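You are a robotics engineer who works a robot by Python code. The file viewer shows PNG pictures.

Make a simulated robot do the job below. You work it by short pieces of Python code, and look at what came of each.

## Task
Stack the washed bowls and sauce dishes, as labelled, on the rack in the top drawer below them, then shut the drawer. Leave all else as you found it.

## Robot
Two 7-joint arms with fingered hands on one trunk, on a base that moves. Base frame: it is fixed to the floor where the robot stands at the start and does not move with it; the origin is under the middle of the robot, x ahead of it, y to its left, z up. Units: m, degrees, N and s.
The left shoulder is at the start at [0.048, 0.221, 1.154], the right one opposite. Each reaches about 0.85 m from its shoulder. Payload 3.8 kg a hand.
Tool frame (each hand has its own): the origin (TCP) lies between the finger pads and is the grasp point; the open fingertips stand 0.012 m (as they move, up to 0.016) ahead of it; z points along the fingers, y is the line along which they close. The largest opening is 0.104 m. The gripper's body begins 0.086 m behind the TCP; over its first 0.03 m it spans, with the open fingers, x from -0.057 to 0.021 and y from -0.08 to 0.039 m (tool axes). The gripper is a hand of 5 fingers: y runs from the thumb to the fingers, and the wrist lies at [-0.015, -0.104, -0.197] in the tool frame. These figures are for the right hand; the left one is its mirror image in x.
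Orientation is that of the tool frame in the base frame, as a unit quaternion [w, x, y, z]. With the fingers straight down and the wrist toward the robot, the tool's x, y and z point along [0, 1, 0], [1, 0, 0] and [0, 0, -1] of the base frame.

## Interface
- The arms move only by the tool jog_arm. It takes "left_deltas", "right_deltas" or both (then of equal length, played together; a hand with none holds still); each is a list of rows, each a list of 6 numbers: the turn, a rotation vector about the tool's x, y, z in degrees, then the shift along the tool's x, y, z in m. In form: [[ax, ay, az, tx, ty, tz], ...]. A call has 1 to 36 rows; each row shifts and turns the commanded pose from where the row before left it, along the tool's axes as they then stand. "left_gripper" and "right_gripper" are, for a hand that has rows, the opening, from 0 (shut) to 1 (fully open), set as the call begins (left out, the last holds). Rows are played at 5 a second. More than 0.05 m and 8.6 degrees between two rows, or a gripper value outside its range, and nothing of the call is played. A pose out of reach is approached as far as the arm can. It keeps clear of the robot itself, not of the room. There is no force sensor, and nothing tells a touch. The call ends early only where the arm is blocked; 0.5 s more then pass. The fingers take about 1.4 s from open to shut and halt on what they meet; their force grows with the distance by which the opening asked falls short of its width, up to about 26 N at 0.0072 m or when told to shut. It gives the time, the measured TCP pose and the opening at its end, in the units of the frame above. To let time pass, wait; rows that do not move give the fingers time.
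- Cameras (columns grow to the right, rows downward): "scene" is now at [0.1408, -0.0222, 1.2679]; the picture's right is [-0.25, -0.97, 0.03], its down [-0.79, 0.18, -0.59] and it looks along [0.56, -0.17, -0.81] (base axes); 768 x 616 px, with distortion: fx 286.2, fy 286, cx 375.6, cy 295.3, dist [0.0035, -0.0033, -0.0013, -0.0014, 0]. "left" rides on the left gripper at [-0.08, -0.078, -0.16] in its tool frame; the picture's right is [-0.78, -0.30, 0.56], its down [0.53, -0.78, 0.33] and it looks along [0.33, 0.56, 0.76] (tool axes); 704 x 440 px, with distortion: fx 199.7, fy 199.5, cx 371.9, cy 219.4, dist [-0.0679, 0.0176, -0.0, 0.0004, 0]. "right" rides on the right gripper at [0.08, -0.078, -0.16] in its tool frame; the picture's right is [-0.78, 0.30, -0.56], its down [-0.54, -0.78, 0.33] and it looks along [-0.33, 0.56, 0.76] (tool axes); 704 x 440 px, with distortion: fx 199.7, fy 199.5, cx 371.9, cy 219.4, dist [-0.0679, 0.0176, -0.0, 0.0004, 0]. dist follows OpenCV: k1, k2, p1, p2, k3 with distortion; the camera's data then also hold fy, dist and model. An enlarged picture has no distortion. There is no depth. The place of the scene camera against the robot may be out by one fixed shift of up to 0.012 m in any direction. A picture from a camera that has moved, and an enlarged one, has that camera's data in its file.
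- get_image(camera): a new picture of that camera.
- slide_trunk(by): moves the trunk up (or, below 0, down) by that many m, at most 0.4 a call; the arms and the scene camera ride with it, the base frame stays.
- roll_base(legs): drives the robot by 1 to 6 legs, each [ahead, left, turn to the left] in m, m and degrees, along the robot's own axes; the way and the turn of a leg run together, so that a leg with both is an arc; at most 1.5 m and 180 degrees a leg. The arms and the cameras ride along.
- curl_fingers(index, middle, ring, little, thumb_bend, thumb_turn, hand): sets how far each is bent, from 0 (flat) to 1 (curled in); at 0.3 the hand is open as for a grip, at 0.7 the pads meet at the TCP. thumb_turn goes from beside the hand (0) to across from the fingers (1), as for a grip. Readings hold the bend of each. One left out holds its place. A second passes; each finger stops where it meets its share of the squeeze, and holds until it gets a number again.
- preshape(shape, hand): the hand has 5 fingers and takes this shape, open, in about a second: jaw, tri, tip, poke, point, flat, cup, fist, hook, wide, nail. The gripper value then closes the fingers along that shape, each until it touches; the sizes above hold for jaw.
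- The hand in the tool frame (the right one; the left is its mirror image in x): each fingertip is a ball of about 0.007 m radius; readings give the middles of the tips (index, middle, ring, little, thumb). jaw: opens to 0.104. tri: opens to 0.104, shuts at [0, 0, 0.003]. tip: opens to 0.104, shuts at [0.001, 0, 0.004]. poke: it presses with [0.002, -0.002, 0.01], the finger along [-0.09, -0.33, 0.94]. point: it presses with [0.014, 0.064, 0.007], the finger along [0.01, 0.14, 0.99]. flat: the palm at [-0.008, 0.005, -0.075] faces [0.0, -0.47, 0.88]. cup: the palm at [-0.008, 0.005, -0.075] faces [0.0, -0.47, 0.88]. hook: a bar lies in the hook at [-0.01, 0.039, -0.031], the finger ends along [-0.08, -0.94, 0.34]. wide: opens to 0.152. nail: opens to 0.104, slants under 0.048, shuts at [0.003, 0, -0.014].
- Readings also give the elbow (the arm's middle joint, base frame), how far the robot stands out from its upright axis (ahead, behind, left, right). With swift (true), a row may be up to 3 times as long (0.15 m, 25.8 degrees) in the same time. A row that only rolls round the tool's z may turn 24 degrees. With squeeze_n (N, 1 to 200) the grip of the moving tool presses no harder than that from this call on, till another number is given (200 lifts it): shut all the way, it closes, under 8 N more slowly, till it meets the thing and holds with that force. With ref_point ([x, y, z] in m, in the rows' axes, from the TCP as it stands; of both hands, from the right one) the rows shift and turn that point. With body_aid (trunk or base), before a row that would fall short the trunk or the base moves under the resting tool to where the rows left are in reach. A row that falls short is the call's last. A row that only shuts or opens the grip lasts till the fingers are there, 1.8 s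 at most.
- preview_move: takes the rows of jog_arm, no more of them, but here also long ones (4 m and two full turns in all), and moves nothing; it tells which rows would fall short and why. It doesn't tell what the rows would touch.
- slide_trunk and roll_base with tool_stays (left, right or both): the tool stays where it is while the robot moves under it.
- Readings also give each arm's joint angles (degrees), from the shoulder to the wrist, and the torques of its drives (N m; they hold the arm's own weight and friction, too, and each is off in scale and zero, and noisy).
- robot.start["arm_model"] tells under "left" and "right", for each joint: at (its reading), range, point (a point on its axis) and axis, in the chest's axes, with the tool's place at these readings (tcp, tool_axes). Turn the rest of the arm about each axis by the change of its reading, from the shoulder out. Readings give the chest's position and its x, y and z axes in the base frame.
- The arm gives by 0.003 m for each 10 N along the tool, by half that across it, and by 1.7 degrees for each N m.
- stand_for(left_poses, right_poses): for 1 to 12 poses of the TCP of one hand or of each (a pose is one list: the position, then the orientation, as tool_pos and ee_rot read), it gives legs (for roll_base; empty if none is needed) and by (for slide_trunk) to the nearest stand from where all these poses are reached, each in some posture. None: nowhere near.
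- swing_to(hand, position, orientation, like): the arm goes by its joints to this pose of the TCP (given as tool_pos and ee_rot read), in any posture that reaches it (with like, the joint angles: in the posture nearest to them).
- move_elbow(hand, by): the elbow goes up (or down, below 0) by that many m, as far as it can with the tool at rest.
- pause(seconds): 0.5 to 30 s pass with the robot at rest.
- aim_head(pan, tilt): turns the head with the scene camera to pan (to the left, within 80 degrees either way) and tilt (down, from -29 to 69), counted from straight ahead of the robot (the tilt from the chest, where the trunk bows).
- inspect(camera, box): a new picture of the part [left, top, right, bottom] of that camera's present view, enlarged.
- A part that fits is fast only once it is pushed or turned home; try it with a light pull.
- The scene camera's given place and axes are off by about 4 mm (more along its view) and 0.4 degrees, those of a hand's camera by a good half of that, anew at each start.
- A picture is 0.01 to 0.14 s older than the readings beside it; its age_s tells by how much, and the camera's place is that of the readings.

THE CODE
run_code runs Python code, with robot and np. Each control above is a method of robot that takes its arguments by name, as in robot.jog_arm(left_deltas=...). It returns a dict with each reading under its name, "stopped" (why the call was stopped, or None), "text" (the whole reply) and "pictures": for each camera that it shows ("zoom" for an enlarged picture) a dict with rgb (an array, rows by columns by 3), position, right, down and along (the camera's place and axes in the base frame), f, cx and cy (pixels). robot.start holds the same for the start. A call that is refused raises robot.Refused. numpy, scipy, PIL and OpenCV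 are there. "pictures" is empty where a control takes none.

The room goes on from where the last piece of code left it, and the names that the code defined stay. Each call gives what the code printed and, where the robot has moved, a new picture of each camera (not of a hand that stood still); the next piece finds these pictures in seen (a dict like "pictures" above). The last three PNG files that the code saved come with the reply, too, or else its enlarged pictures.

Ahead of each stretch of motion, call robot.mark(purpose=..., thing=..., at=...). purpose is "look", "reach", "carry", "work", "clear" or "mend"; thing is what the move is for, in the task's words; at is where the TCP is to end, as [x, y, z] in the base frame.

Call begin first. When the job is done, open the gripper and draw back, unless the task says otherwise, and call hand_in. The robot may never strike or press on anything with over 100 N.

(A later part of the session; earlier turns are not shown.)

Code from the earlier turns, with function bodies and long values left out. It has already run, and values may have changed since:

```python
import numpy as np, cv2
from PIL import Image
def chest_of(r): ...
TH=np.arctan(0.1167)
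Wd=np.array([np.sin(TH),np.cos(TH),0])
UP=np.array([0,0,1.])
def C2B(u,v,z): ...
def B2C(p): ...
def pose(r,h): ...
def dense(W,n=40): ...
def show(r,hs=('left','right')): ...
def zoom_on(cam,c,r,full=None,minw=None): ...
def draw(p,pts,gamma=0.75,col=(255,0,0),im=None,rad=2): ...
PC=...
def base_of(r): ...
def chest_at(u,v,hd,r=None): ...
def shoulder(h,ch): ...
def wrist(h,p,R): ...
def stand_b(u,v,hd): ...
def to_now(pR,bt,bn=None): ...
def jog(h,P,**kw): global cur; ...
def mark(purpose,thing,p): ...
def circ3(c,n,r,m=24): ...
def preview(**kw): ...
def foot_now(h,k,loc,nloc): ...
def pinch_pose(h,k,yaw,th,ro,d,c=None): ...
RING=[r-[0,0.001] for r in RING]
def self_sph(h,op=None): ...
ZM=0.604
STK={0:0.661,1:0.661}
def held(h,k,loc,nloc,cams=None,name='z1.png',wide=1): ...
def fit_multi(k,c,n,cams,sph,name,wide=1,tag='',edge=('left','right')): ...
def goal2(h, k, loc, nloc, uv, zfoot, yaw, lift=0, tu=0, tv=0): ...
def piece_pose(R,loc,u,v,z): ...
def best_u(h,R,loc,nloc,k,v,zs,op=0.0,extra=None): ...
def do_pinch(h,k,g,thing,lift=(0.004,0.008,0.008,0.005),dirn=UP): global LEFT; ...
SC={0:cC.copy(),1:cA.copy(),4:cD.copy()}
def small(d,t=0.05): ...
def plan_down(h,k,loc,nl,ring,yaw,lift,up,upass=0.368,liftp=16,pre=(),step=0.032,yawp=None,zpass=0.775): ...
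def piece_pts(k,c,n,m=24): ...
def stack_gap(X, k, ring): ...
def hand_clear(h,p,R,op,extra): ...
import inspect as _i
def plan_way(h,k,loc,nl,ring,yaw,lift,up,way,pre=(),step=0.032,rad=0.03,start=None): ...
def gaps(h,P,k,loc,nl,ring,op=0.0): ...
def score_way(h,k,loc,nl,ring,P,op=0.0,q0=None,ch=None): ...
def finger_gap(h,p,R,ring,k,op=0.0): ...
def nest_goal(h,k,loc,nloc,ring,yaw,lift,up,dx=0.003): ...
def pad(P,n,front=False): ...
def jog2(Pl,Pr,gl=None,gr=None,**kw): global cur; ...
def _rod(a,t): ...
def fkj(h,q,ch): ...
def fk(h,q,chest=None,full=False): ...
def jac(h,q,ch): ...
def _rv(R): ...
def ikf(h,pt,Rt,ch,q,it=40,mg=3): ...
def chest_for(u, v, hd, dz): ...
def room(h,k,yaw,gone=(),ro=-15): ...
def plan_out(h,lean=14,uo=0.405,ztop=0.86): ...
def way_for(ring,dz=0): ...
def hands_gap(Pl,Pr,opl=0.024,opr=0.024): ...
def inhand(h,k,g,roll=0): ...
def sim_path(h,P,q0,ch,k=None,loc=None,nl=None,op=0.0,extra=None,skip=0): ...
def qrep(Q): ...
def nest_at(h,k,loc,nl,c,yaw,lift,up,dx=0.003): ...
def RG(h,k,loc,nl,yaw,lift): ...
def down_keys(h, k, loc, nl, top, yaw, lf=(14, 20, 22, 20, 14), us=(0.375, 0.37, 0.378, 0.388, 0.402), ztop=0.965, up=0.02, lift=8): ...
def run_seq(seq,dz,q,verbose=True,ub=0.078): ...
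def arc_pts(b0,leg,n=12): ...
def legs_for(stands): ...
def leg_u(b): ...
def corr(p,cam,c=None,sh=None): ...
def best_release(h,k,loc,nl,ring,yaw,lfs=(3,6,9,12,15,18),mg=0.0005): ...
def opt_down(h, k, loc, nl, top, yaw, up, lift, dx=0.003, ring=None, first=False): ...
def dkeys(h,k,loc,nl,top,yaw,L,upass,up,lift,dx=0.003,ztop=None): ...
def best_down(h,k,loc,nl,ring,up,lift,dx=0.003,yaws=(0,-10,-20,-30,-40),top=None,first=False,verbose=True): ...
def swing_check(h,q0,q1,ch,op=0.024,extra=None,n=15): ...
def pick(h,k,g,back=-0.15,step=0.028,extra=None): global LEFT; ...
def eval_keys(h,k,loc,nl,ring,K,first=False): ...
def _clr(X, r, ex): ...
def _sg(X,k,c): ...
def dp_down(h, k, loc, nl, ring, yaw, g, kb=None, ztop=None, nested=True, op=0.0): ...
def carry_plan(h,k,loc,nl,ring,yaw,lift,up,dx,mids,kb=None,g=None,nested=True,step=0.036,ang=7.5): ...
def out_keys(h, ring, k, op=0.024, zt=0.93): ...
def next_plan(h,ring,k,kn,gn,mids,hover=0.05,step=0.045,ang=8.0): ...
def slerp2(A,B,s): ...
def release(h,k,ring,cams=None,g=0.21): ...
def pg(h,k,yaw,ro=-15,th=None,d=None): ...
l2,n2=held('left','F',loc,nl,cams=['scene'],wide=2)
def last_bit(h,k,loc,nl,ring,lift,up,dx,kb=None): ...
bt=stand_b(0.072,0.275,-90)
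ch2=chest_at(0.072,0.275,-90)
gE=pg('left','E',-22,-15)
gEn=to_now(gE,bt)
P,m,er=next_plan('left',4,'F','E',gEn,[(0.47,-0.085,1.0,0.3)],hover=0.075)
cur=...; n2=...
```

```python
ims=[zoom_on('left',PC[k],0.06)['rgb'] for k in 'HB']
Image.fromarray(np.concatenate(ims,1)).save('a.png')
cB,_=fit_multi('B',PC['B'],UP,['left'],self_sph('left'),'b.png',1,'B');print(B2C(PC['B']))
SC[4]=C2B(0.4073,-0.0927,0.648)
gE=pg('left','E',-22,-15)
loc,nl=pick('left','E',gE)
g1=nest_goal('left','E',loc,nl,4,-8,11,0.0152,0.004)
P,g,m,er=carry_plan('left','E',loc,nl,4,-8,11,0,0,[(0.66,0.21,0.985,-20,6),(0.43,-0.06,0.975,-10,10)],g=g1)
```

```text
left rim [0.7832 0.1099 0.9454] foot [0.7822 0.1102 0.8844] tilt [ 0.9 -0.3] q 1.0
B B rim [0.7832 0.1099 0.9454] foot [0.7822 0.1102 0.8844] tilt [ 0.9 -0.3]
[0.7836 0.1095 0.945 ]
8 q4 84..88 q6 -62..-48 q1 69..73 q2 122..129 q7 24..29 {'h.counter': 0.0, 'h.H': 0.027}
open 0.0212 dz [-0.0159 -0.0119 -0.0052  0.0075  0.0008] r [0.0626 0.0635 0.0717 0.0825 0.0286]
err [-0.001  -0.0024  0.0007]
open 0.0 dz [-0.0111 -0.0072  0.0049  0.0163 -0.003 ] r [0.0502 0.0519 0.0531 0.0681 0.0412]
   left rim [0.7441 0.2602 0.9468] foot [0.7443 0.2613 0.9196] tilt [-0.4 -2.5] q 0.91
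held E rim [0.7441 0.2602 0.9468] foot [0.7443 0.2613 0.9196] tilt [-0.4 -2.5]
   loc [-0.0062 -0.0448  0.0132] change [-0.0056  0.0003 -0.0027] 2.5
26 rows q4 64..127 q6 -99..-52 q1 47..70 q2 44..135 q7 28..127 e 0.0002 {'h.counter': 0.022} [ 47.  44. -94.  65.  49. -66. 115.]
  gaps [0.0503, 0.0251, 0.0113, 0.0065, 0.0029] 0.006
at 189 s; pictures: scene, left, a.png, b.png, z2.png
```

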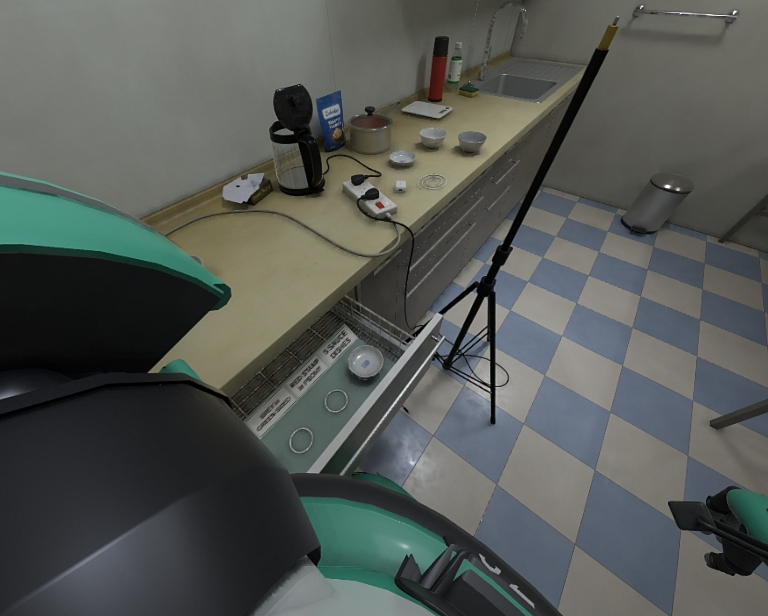

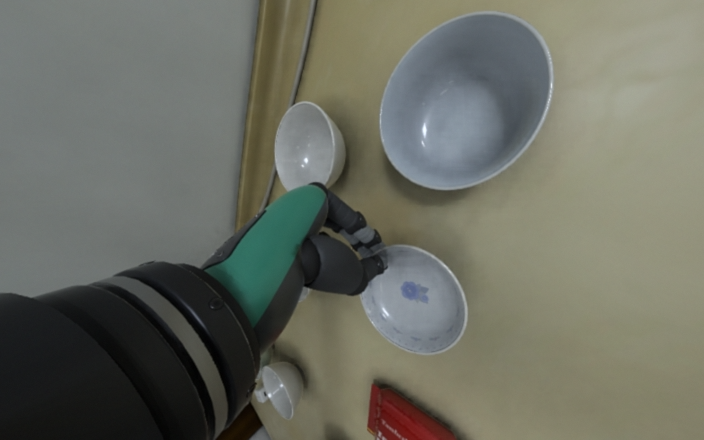

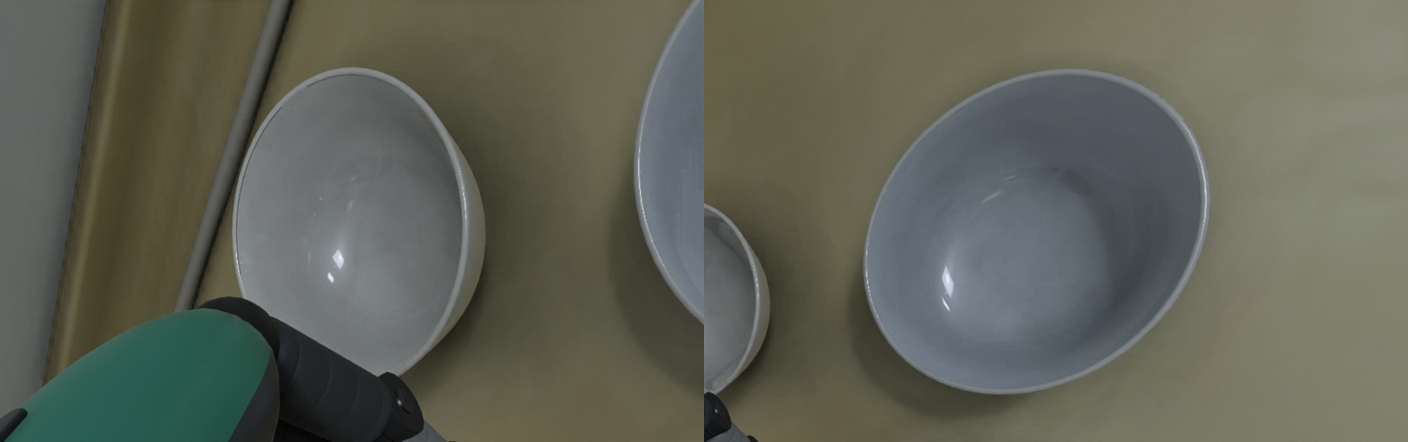

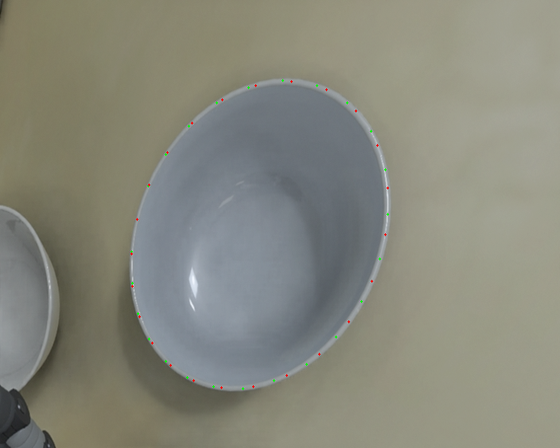

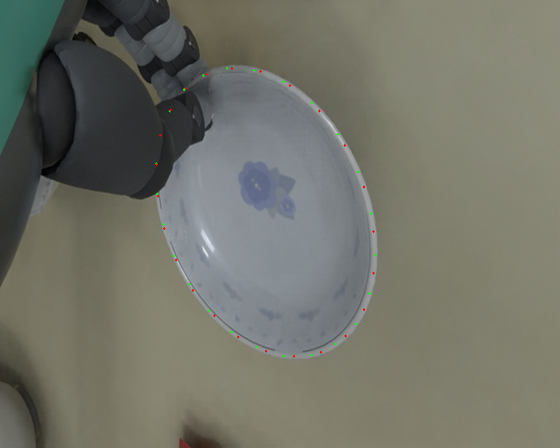

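```python
g1=nest_goal('left','E',loc,nl,4,-8,10,0.0145+0.006,0.004);g1=(g1[0]+Wd*0.003,g1[1])
P,g,m,er=carry_plan('left','E',loc,nl,4,-8,11,0,0,[(0.66,0.21,0.985,-20,6),(0.43,-0.06,0.975,-10,10)],g=g1)
if m>0.012 and er<0.002 and preview(left=P):
    mark('carry','sauce dish',g1[0]-UP*0.006); jog('left',P); show(cur,['left']);print(B2C(pose(cur,'left')[0]-g1[0]).round(4))
    l2,n2=held('left','E',loc,nl,cams=['scene'],wide=2)
    try: held('left','E',loc,nl,cams=['left'],wide=1,name='z2.png')
    except Exception as e: print(e)
    P=last_bit('left','E',l2,n2,4,9,0.0135,0.004)
```

```text
26 rows q4 66..127 q6 -98..-52 q1 47..70 q2 45..135 q7 28..127 e 0.0002 {'h.counter': 0.023} [ 47.  46. -94.  67.  50. -66. 115.]
  gaps [0.0537, 0.026, 0.0131, 0.0079, 0.0047] 0.01
t 194.9 stopped None base [0.1, 0.2629, -96.4] chest [0.104, 0.2857, 1.2819] [-0.1125, -0.9932, -0.0308] trunk [-0.352, 0.105]
left uvz [ 0.4537 -0.0972  0.6719] [-0.162, 0.807, 0.567, 0.023] open 0.0 q [46.8, 45.9, -92.9, 66.8, 49.7, -66.0, 114.0] tq [11.58, 4.38, 4.8, 0.44, -0.18, -0.57, -0.03] elbow [0.4894, 0.0421, 1.1216]
[-0.0017 -0.0007 -0.0002]
   scene rim [ 0.4081 -0.0897  0.6625] foot [ 0.4132 -0.0921  0.6359] tilt [-10.7   5.1] q 0.63
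held E rim [ 0.4081 -0.0897  0.6625] foot [ 0.4132 -0.0921  0.6359] tilt [-10.7   5.1]
   loc [-0.0063 -0.0427  0.0191] change [-0.0001  0.0021  0.0059] 4.1
   left rim [ 0.4082 -0.0886  0.6668] foot [ 0.4131 -0.0907  0.6402] tilt [-10.3   4.5] q 0.84
held E rim [ 0.4082 -0.0886  0.6668] foot [ 0.4131 -0.0907  0.6402] tilt [-10.3   4.5]
   loc [-0.0043 -0.0438  0.0153] change [0.0019 0.001  0.0021] 3.4
shift [ 0.0014 -0.0034 -0.0029] turn 4.1 gap 0.0024 fgap 0.0065 {}
at 195 s; pictures: scene, left, z1.png, z2.png
```

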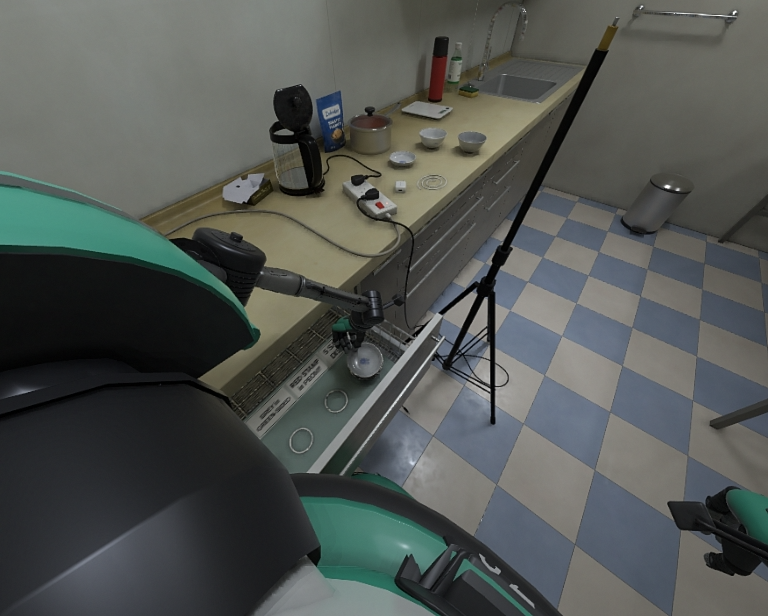

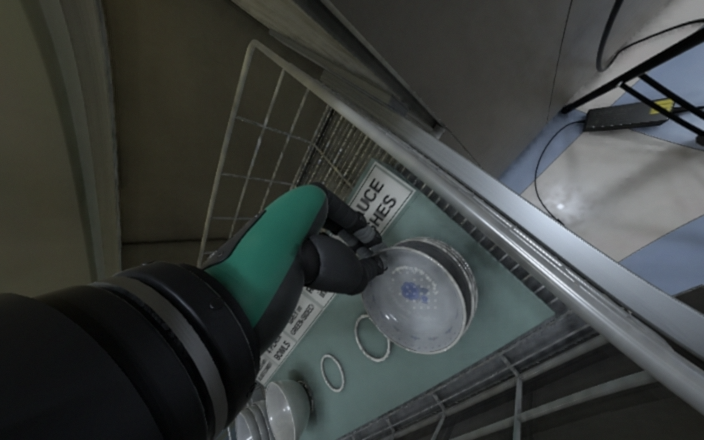

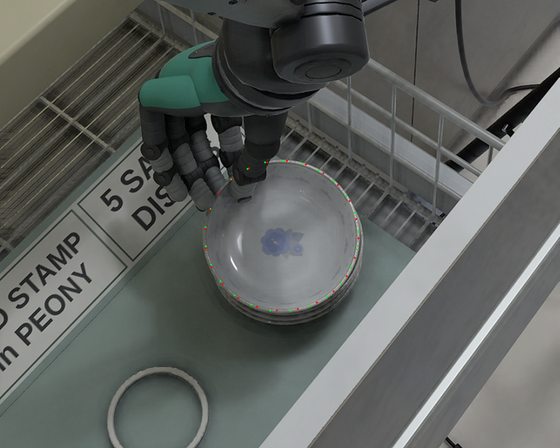

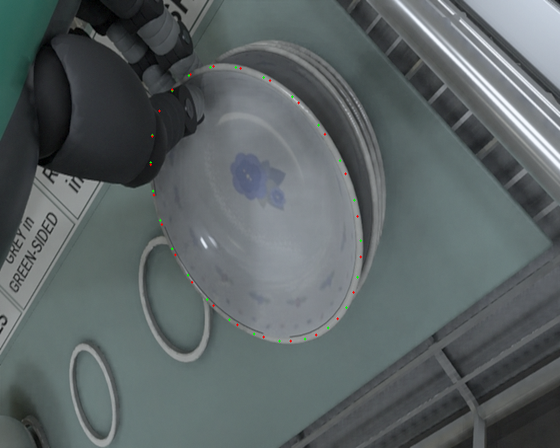

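```python
l2,n2=held('left','E',loc,nl,cams=['left'],wide=1,name='z2.png')
P=last_bit('left','E',l2,n2,4,8,0.013,0.004)
mark('carry','sauce dish',P[-1][0]); jog('left',P)
SC[4]=SC[4]+UP*0.008;STK[4]=0.6575
c2,n2=release('left','E',4,cams=['scene'])
PC['B']=C2B(0.7833,0.1098,0.9452)
gB=pinch_pose('left','B',-35,22,-15,0.016)
print(room('left','B',-35),np.linalg.norm(wrist('left',*gB)-shoulder('left',chest_of(cur))))
P,m,er=next_plan('left',4,'E','B',gB,[(0.47,-0.08,1.0,0.3)],hover=0.045)
```

```text
left rim [ 0.4082 -0.0883  0.6662] foot [ 0.413  -0.0903  0.6395] tilt [-10.1   4.2] q 0.84
held E rim [ 0.4082 -0.0883  0.6662] foot [ 0.413  -0.0903  0.6395] tilt [-10.1   4.2]
   loc [-0.0042 -0.0437  0.0159] change [0.0019 0.001  0.0027] 3.0
shift [ 0.0014 -0.0048 -0.0074] turn 3.4 gap 0.0023 fgap 0.0028 {}
open 0.0227
   scene rim [ 0.4144 -0.1016  0.6347] foot [ 0.4151 -0.1027  0.6075] tilt [-1.4  2.4] q 0.59
E E rim [ 0.4144 -0.1016  0.6347] foot [ 0.4151 -0.1027  0.6075] tilt [-1.4  2.4]
(0.052, 'H') 0.5459210258067418
20 rows q4 60..113 q6 -99..-65 q1 46..70 q2 43..106 q7 18..121 e 0.0001 {'h.counter': 0.026} [ 70. 104. -86.  70.  82. -66.  18.]
  fingers [0.0069, 0.0075, 0.01, 0.0126, 0.0196, 0.0341, 0.0496]
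at 198 s; pictures: scene, left, z2.png, z1.png
```

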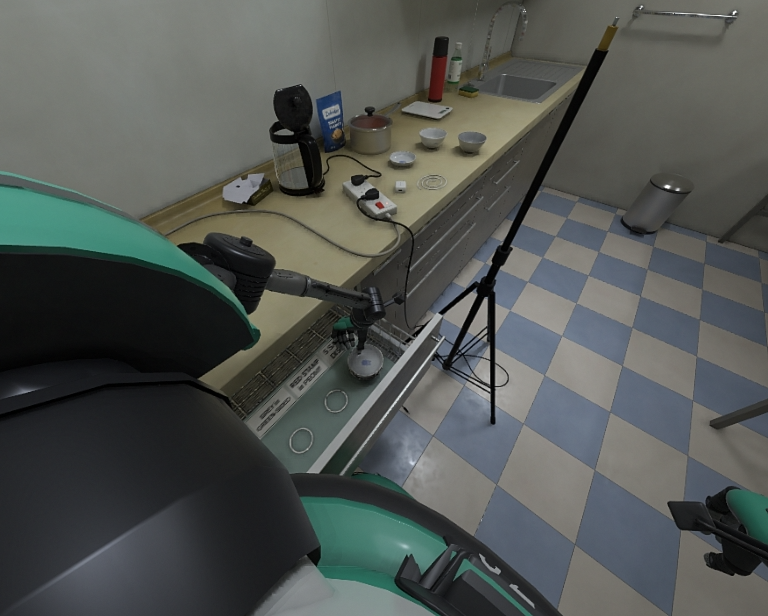

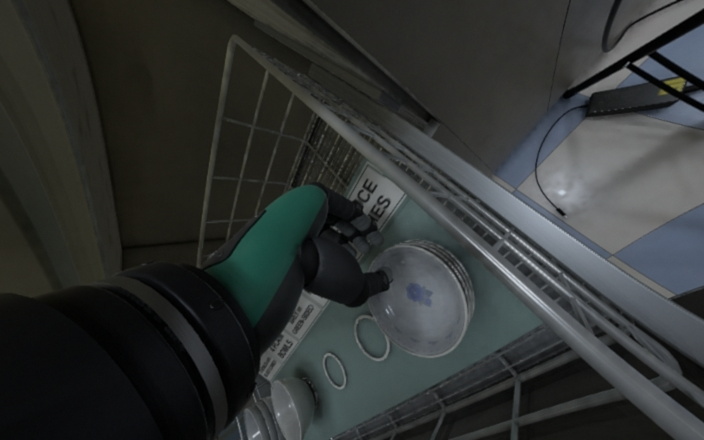

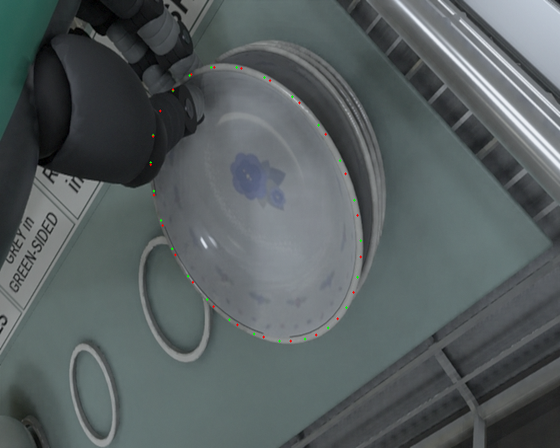

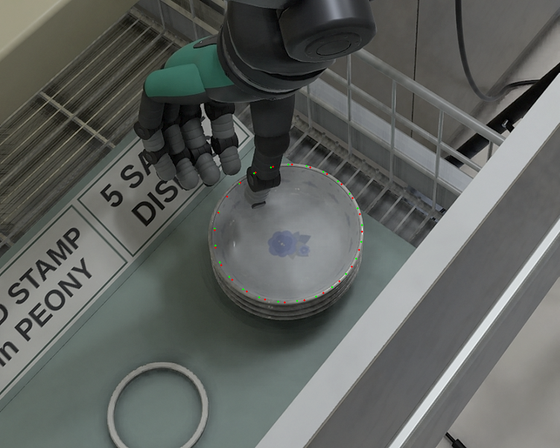

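```python
if m>0.012 and er<0.002 and preview(left=P):
    mark('reach','peony bowl',gB[0]); jog('left',P); show(cur,['left'])
    c2,n2=fit_multi('B',PC['B'],UP,['left'],self_sph('left'),'z1.png',1,'B')
    fit_multi('E',SC[4],UP,['scene'],self_sph('left'),'z2.png',1,'E')
    ps=corr(zoom_on('scene',C2B(*RING[3],ZM+0.003),0.035),'scene')
    im=draw(ps,circ3(C2B(*RING[3],ZM+0.004),UP,0.0305,36),rad=1);Image.fromarray(np.array(im)).save('a.png')
```

```text
t 201.9 stopped None base [0.1, 0.2629, -96.4] chest [0.104, 0.2856, 1.2805] [-0.1125, -0.9932, -0.0307] trunk [-0.352, 0.105]
left uvz [0.8302 0.0671 1.0014] [-0.228, 0.897, 0.376, 0.035] open 0.0227 q [69.1, 103.4, -85.5, 69.2, 83.6, -65.9, 17.9] tq [3.23, 7.34, 6.64, -1.49, -0.38, 0.24, 0.09] elbow [0.6102, 0.2249, 1.2956]
   left rim [0.7845 0.1084 0.9455] foot [0.7845 0.1086 0.8844] tilt [-0.  -0.1] q 0.99
B B rim [0.7845 0.1084 0.9455] foot [0.7845 0.1086 0.8844] tilt [-0.  -0.1]
   scene rim [ 0.4073 -0.0926  0.6564] foot [ 0.4073 -0.0928  0.6292] tilt [0.2 0.3] q 1.0
E E rim [ 0.4073 -0.0926  0.6564] foot [ 0.4073 -0.0928  0.6292] tilt [0.2 0.3]
at 202 s; pictures: scene, left, z1.png, z2.png, a.png
```

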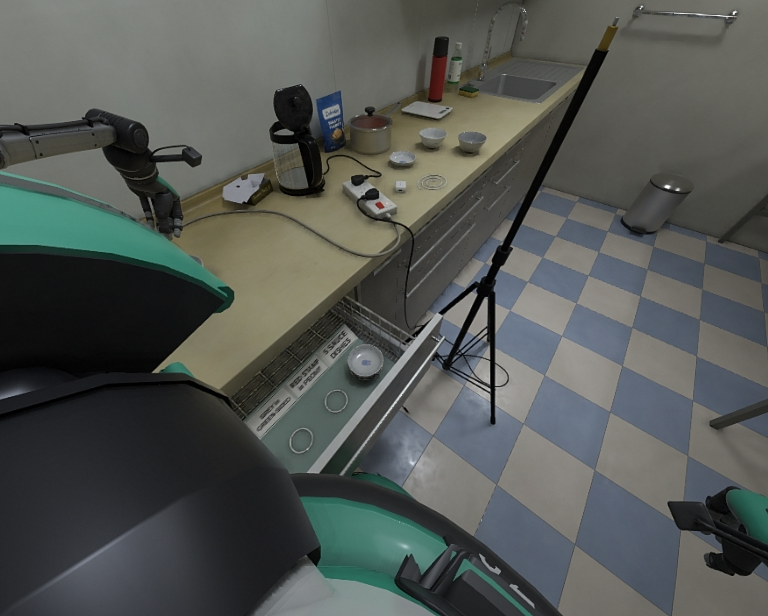

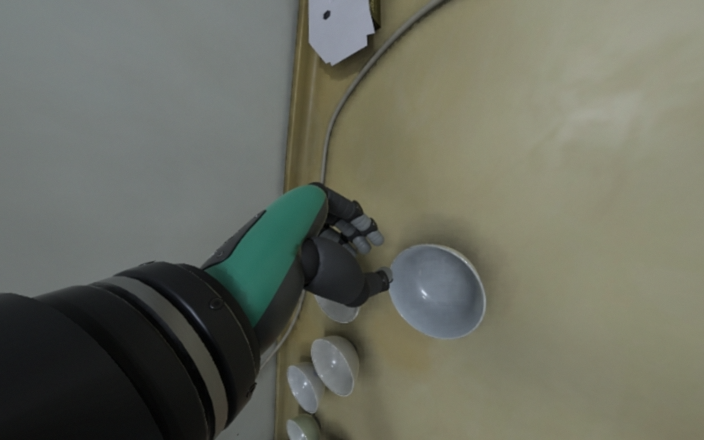

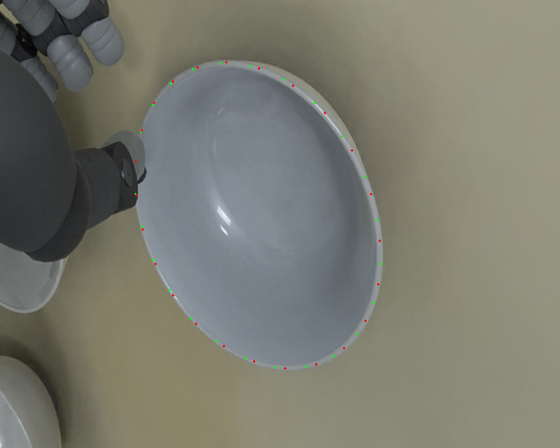

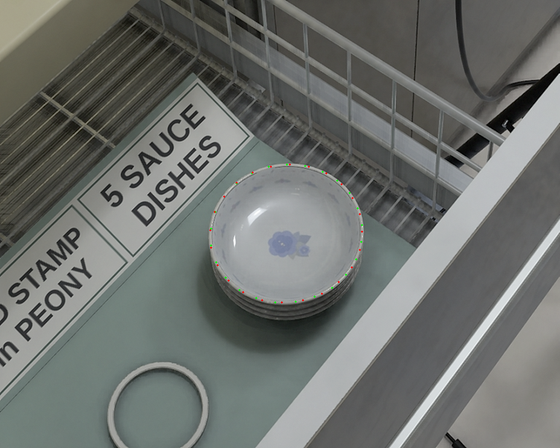

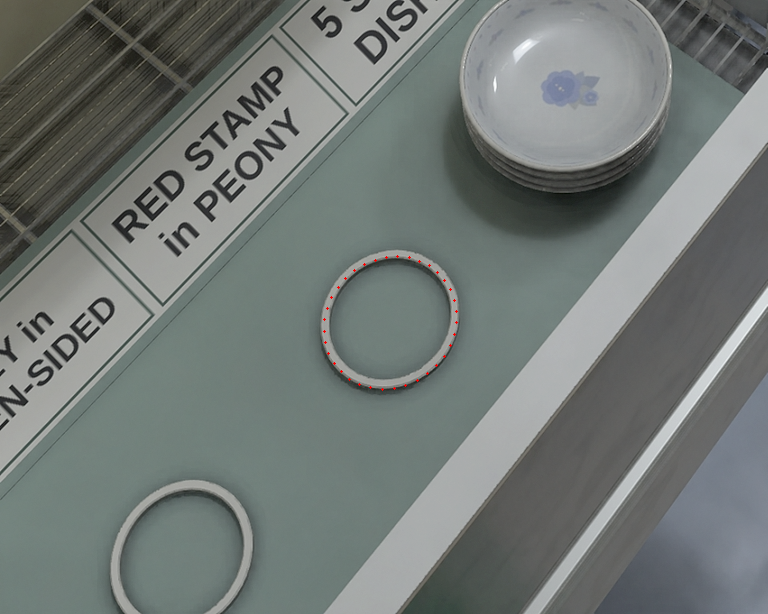

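```python
SC[4]=C2B(0.4073,-0.0927,0.6564)
PC['B']=C2B(0.7843,0.1086,0.9453)
gB=pinch_pose('left','B',-35,22,-15,0.016)
loc,nl=pick('left','B',gB)
for yaw in(-10,-25,-35):
    g1=goal2('left','B',loc,nl,RING[3],ZM+0.014,yaw,lift=1.5)
    P,g,m,er=carry_plan('left','B',loc,nl,3,yaw,0,0,0,[(0.68,0.08,1.0,-32,4),(0.42,0.03,0.99,yaw,8)],g=g1,nested=False)
```

```text
7 q4 68..69 q6 -66..-54 q1 65..69 q2 101..103 q7 17..21 {'h.counter': 0.027}
open 0.0227 dz [-0.0249 -0.0212 -0.0135 -0.0003 -0.009 ] r [0.0673 0.0697 0.0775 0.0877 0.034 ]
err [ 0.0009  0.0007 -0.0005]
open 0.0 dz [-0.0206 -0.0154 -0.0078  0.007  -0.0124] r [0.0548 0.057  0.0613 0.0739 0.0458]
   left rim [0.7781 0.1066 0.9773] foot [0.7802 0.1088 0.9163] tilt [-2.1 -2.1] q 0.94
held B rim [0.7781 0.1066 0.9773] foot [0.7802 0.1088 0.9163] tilt [-2.1 -2.1]
   loc [-0.0047 -0.0524  0.007 ] change [-0.0025  0.001   0.0003] 2.9
23 rows q4 73..138 q6 -101..-56 q1 41..67 q2 62..115 q7 21..141 e 0.0002 {'h.counter': 0.018, 'a.counter': 0.027, 'p.railF': 0.025, 'p.s5': 0.029} [ 41.  64. -99.  90.  45. -56. 123.]
23 rows q4 73..140 q6 -96..-54 q1 42..67 q2 62..115 q7 21..129 e 0.0001 {'h.counter': 0.018, 'p.railF': 0.024} [  42.   63. -100.   91.   40.  -55.  113.]
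23 rows q4 73..140 q6 -89..-53 q1 42..67 q2 62..115 q7 21..120 e 0.0002 {'h.face': 0.026, 'h.counter': 0.018, 'p.railF': 0.024} [  43.   62. -101.   91.   37.  -54.  106.]
at 206 s; pictures: scene, left, z2.png
```

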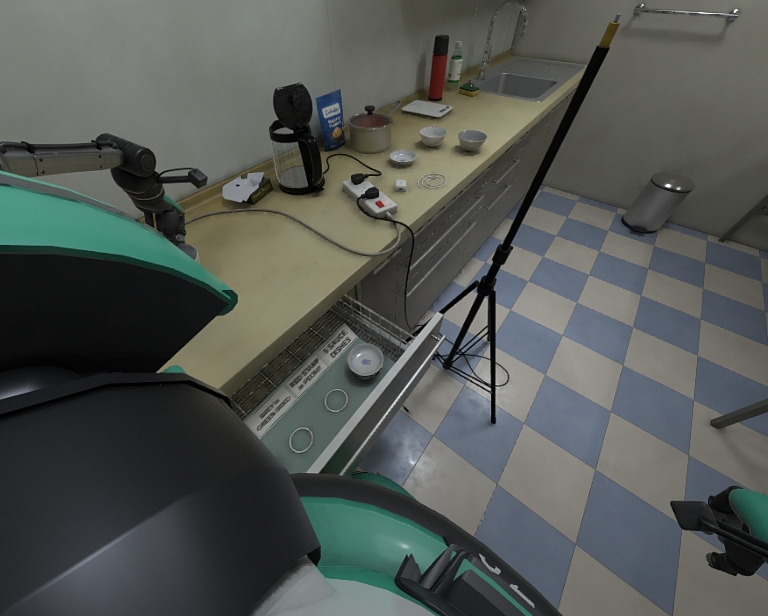

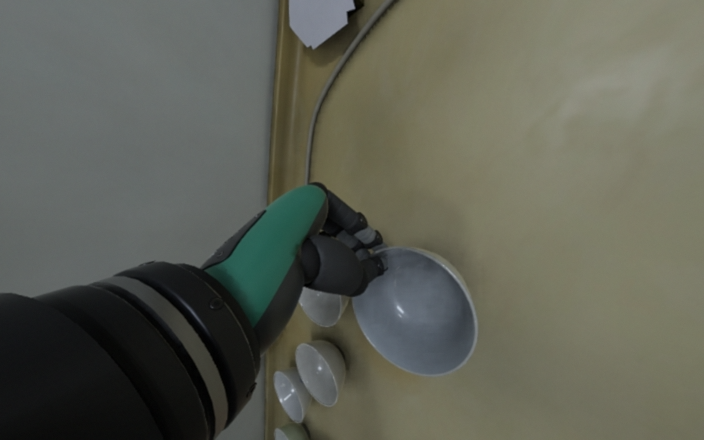

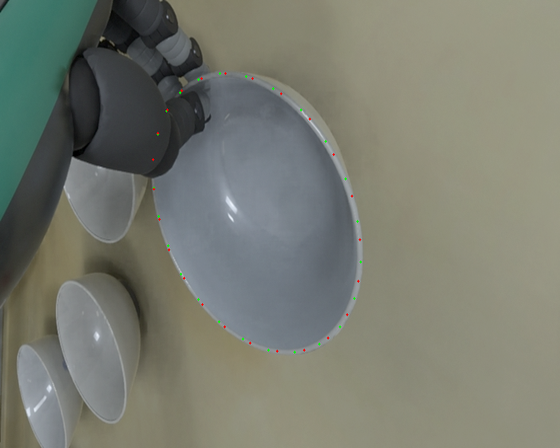

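```python
yaw=-18
g1=goal2('left','B',loc,nl,RING[3],ZM+0.015,yaw,lift=0)
P,g,m,er=carry_plan('left','B',loc,nl,3,yaw,0,0,0,[(0.68,0.08,1.0,-30,4),(0.43,0.025,0.99,yaw,8)],g=g1,nested=False)
if m>0.012 and er<0.002 and preview(left=P):
    mark('carry','peony bowl',g1[0]-UP*0.014); jog('left',P); show(cur,['left']);print(B2C(pose(cur,'left')[0]-g1[0]).round(4))
    l2,n2=held('left','B',loc,nl,wide=2)
print(RING[3])
```

```text
23 rows q4 73..139 q6 -100..-54 q1 41..67 q2 63..115 q7 21..135 e 0.0002 {'h.counter': 0.016, 'a.counter': 0.025, 'p.railF': 0.025} [ 42.  64. -99.  90.  45. -54. 115.]
t 211.2 stopped None base [0.1, 0.2629, -96.4] chest [0.1041, 0.2845, 1.281] [-0.1125, -0.9932, -0.0305] trunk [-0.352, 0.105]
left uvz [0.4569 0.0207 0.6691] [-0.218, 0.847, 0.484, -0.01] open 0.0 q [42.9, 63.3, -100.6, 89.3, 45.1, -53.8, 115.4] tq [8.58, 7.17, 4.31, 0.77, -0.15, -0.34, -0.03] elbow [0.5565, 0.0938, 1.1569]
[-0.0004 -0.0005  0.0015]
   left rim [0.4067 0.0382 0.6811] foot [0.4074 0.0388 0.62  ] tilt [-0.6 -0.6] q 0.85
   scene rim [0.4052 0.0383 0.6848] foot [0.4051 0.0384 0.6237] tilt [ 0.  -0.1] q 0.75
held B rim [0.4059 0.0382 0.6829] foot [0.4063 0.0386 0.6219] tilt [-0.3 -0.4]
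   loc [-0.0039 -0.055   0.007 ] change [ 0.0009 -0.0027 -0.0001] 0.5
[0.4082 0.0371]
at 211 s; pictures: scene, left, z1.png
```

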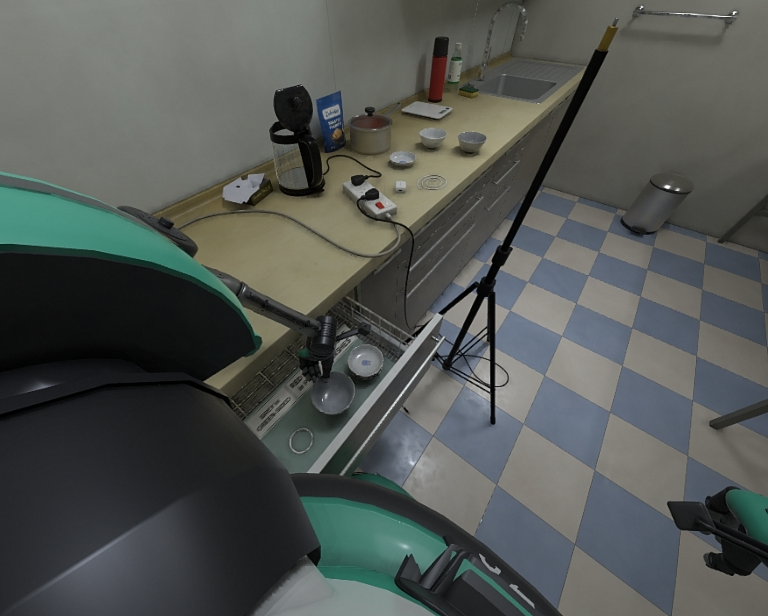

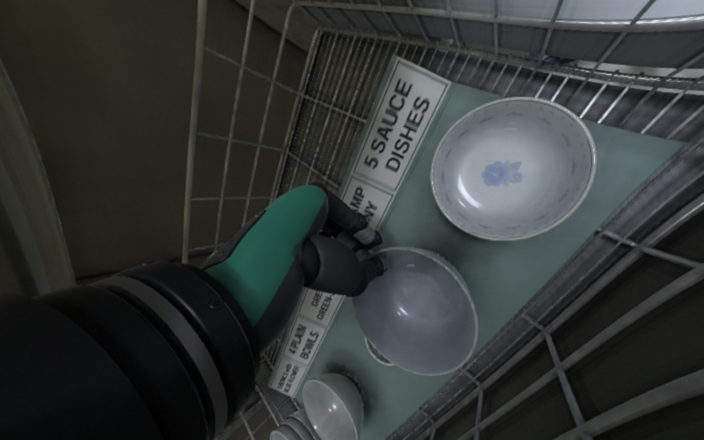

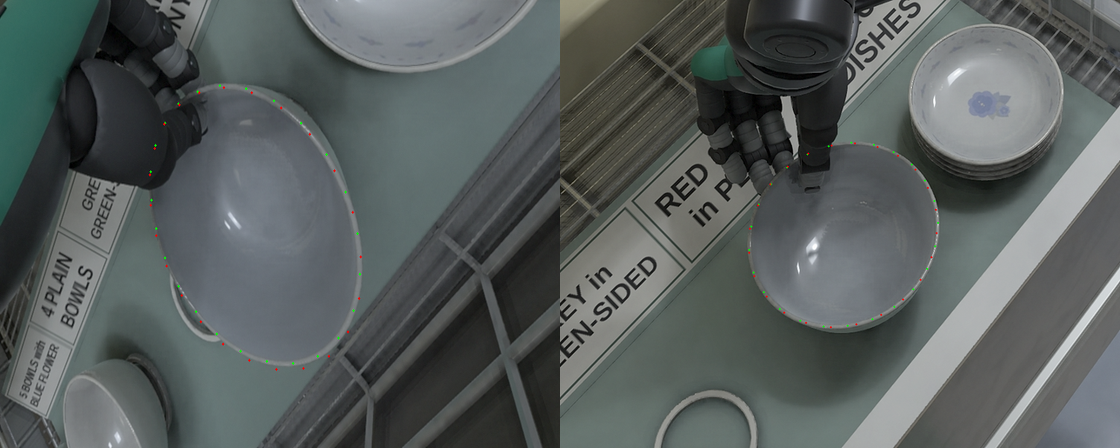

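```python
fit_multi('E',SC[4],UP,['left'],self_sph('left'),'z2.png',1,'E')
l2,n2=held('left','B',loc,nl,cams=['left'],wide=1)
p0,R0=pose(cur,'left');f,_=foot_now('left','B',l2,n2)
d=C2B(RING[3][0]-f[0],RING[3][1]-(f[1]-0.0004),0);dz=ZM+0.0003-f[2];print(B2C(d),dz)
P=[(p0,R0),(p0+d*0.7+UP*dz*0.25,R0),(p0+d+UP*dz*0.6,R0),(p0+d+UP*dz*0.85,R0),(p0+d+UP*dz,R0)]
mark('carry','peony bowl',P[-1][0]); jog('left',P); print(B2C(pose(cur,'left')[0]-P[-1][0]).round(4))
l3,n3=held('left','B',l2,n2,wide=1)
```

```text
left rim [ 0.4081 -0.0913  0.6566] foot [ 0.4072 -0.091   0.6295] tilt [ 1.9 -0.6] q 0.99
E E rim [ 0.4081 -0.0913  0.6566] foot [ 0.4072 -0.091   0.6295] tilt [ 1.9 -0.6]
   left rim [0.4067 0.0383 0.681 ] foot [0.4073 0.0389 0.6199] tilt [-0.6 -0.6] q 0.84
held B rim [0.4067 0.0383 0.681 ] foot [0.4073 0.0389 0.6199] tilt [-0.6 -0.6]
   loc [-0.0039 -0.0537  0.0085] change [ 0.0009 -0.0013  0.0015] 0.8
[ 0.0009 -0.0014  0.    ] -0.01563482486705925
[-0.      0.0003 -0.0001]
   left rim [0.4091 0.0366 0.6654] foot [0.4096 0.037  0.6043] tilt [-0.5 -0.4] q 0.87
   scene rim [0.4071 0.0364 0.6689] foot [0.407  0.0366 0.6079] tilt [ 0.1 -0.2] q 0.73
held B rim [0.4081 0.0365 0.6672] foot [0.4083 0.0368 0.6061] tilt [-0.2 -0.3]
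   loc [-0.0038 -0.0537  0.0063] change [ 0.0001 -0.     -0.0022] 0.6
at 212 s; pictures: scene, left, z2.png, z1.png
```

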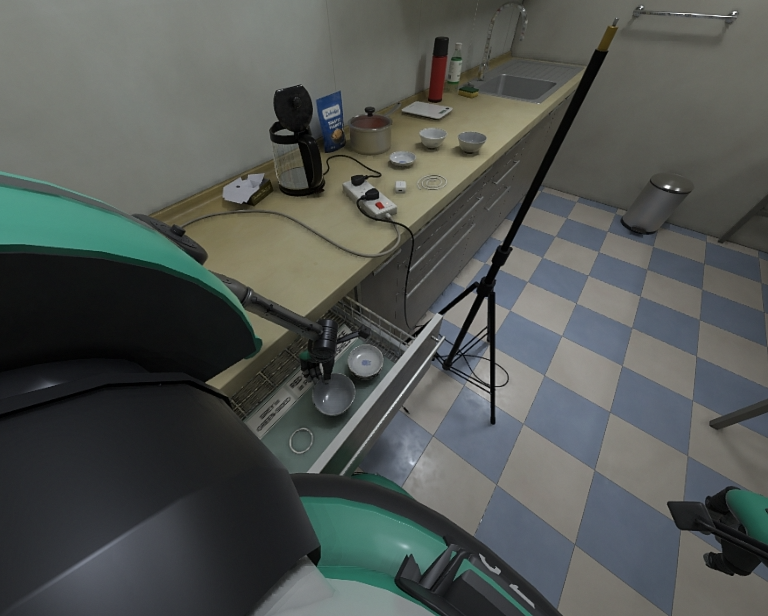

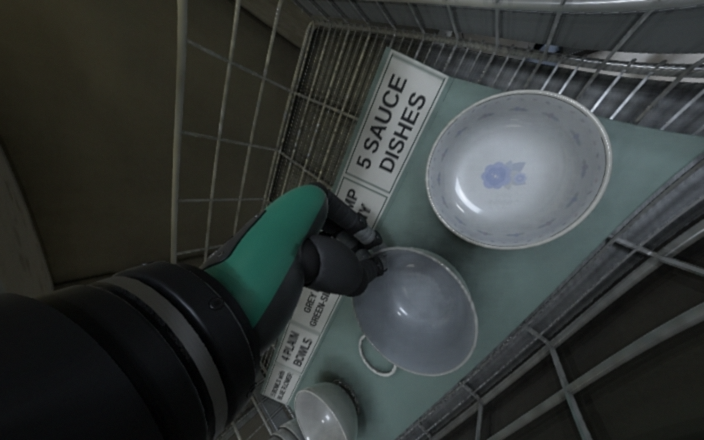

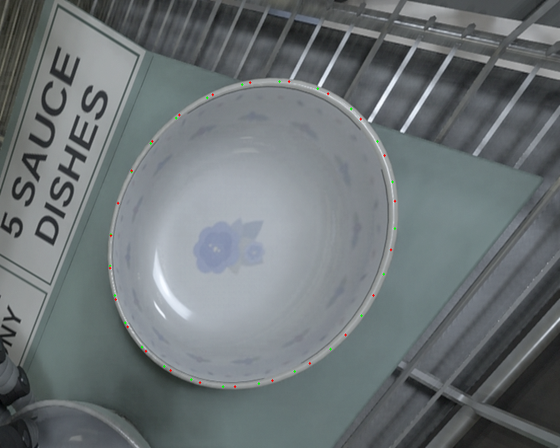

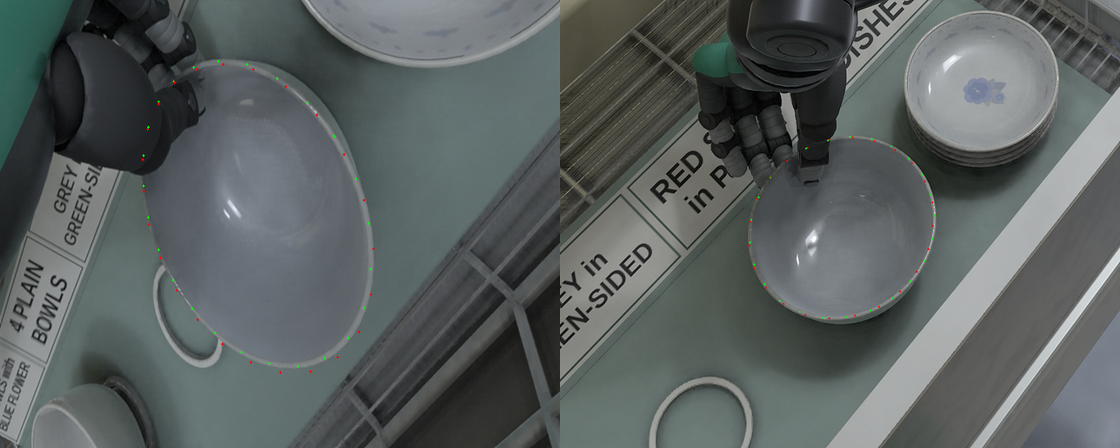

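```python
SC[3]=C2B(0.4085,0.0368,0.6653);STK[3]=0.6665
c2,n2=release('left','B',3)
for y,ro in((-95,-22),(-105,-20),(-115,-18)):
    gH=pg('left','H',y,ro);print(y,room('left','H',y,'',ro),np.linalg.norm(wrist('left',*gH)-shoulder('left',chest_of(cur))).round(3))
gH=pg('left','H',-105,-20)
P,m,er=next_plan('left',3,'B','H',gH,[(0.48,0.015,1.0,0.2),(0.72,0.06,1.01,0.65)],hover=0.045)
```

```text
open 0.0232
   left rim [0.4088 0.0365 0.6656] foot [0.4085 0.0365 0.6045] tilt [0.3 0. ] q 0.87
   scene rim [0.4063 0.0369 0.67  ] foot [0.4056 0.0372 0.609 ] tilt [ 0.7 -0.3] q 0.73
B B rim [0.4076 0.0367 0.6678] foot [0.4071 0.0368 0.6068] tilt [ 0.5 -0.1]
-95 (0.115, 'wall') 0.598
-105 (0.122, 'I') 0.597
-115 (0.12, 'I') 0.598
22 rows q4 56..135 q6 -88..-51 q1 41..80 q2 60..119 q7 -82..128 e 0.0002 {'h.counter': 0.022, 'a.counter': 0.023} [ 80. 109. -99.  57. 111. -57. -83.]
  fingers [0.0152, 0.014, 0.0103, 0.0059, 0.0033, 0.0046, 0.0161]
at 214 s; pictures: scene, left, z1.png
```

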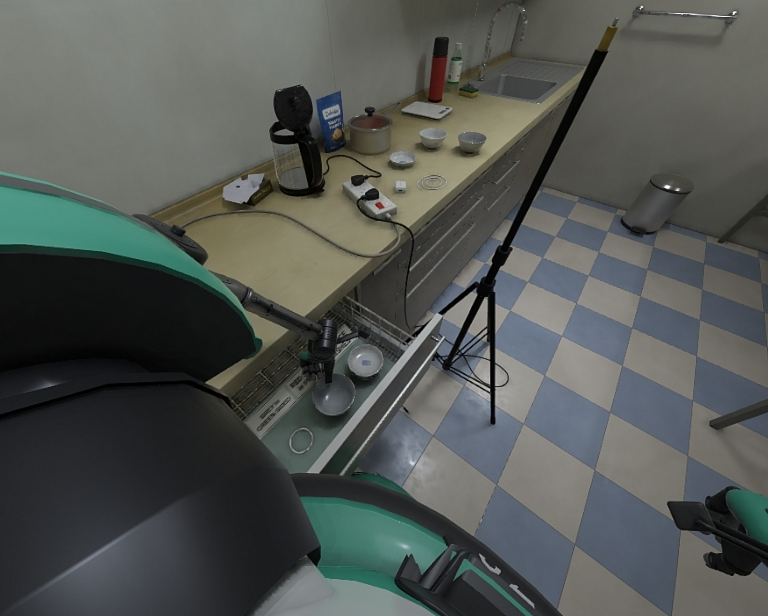

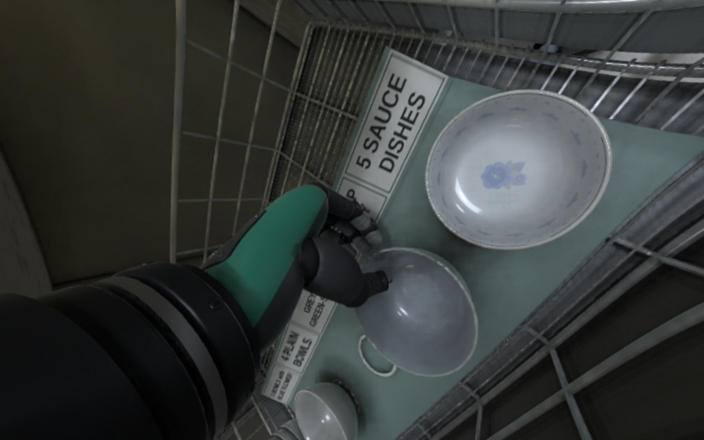

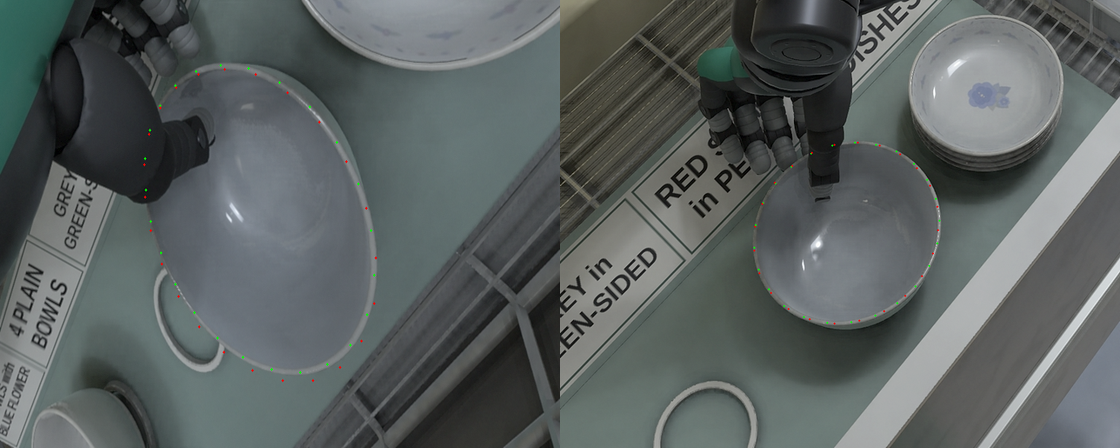

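```python
src=_i.getsource(out_keys).replace("X[:3,:,:51,None]","X[:4,:,:51,None]").replace("C[:3,j]+=8*np.exp(np.minimum(-f/0.003,8))","C[:4,j]+=14*np.exp(np.minimum(-f/0.0045,8))").replace("np.arange(0.37,0.4701,0.0025)","np.arange(0.37,0.4751,0.0025)")
OUT_SRC=src;exec(src)
P,m,er=next_plan('left',3,'B','H',gH,[(0.48,0.015,1.0,0.2),(0.72,0.06,1.01,0.65)],hover=0.045)
fg=min(finger_gap('left',*x,3,'B',0.024) for x in dense(P[:5],4));print(fg)
if m>0.012 and er<0.002 and fg>0.006 and preview(left=P):
    mark('reach','plain bowl',gH[0]); jog('left',P); show(cur,['left']);print(B2C(PC['H']))
    c2,n2=fit_multi('H',PC['H'],UP,['left'],self_sph('left'),'z1.png',1,'H')
    fit_multi('B',SC[3],UP,['scene'],self_sph('left'),'z2.png',1,'B')
```

```text
22 rows q4 56..135 q6 -89..-51 q1 41..80 q2 60..119 q7 -82..128 e 0.0002 {'h.face': 0.029, 'h.counter': 0.021, 'a.counter': 0.023} [ 81. 109. -99.  57. 111. -57. -83.]
  fingers [0.0152, 0.0139, 0.0129, 0.011, 0.0083, 0.0049, 0.0106]
0.004868082137016015
at 214 s; pictures: none, as the robot has not moved
```

```python
src=OUT_SRC.replace("zs=[c[2]+0.012]","zs=[c[2]+0.01*i for i in range(1,6)]").replace("X[:4,:,:51,None]","X[:6,:,:51,None]").replace("C[:4,j]+=14","C[:6,j]+=14")
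OUT_SRC=src;exec(src)
P,m,er=next_plan('left',3,'B','H',gH,[(0.48,0.015,1.0,0.2),(0.72,0.06,1.01,0.65)],hover=0.045)
fg=min(finger_gap('left',*x,3,'B',0.024) for x in dense(P[:5],4));print(fg)
if m>0.012 and er<0.002 and fg>0.007 and preview(left=P):
    mark('reach','plain bowl',gH[0]); jog('left',P); show(cur,['left']);print(B2C(PC['H']))
    c2,n2=fit_multi('H',PC['H'],UP,['left'],self_sph('left'),'z1.png',1,'H')
    fit_multi('B',SC[3],UP,['scene'],self_sph('left'),'z2.png',1,'B')
```

```text
23 rows q4 56..135 q6 -92..-51 q1 41..80 q2 59..119 q7 -82..129 e 0.0002 {'h.face': 0.029, 'h.counter': 0.019, 'a.counter': 0.023} [ 81. 109. -99.  57. 111. -57. -83.]
  fingers [0.0152, 0.0141, 0.0131, 0.0118, 0.0107, 0.0089, 0.0112]
0.008879115799574622
t 219.0 stopped None base [0.1, 0.2629, -96.4] chest [0.1041, 0.2846, 1.2815] [-0.1125, -0.9932, -0.0302] trunk [-0.352, 0.105]
left uvz [0.9034 0.1357 0.9997] [-0.186, 0.935, -0.219, 0.206] open 0.0232 q [81.3, 108.3, -99.0, 55.9, 110.8, -57.2, -82.9] tq [0.33, 3.52, 6.74, -1.75, 0.16, 0.4, 0.07] elbow [0.6122, 0.2511, 1.2903]
[0.9301 0.1932 0.9402]
   left rim [0.9296 0.1926 0.9393] foot [0.9296 0.1927 0.8831] tilt [ 0.  -0.1] q 0.99
H H rim [0.9296 0.1926 0.9393] foot [0.9296 0.1927 0.8831] tilt [ 0.  -0.1]
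   scene rim [0.4072 0.0364 0.6676] foot [0.4063 0.036  0.6066] tilt [0.8 0.4] q 0.99
B B rim [0.4072 0.0364 0.6676] foot [0.4063 0.036  0.6066] tilt [0.8 0.4]
at 219 s; pictures: scene, left, z1.png, z2.png
```

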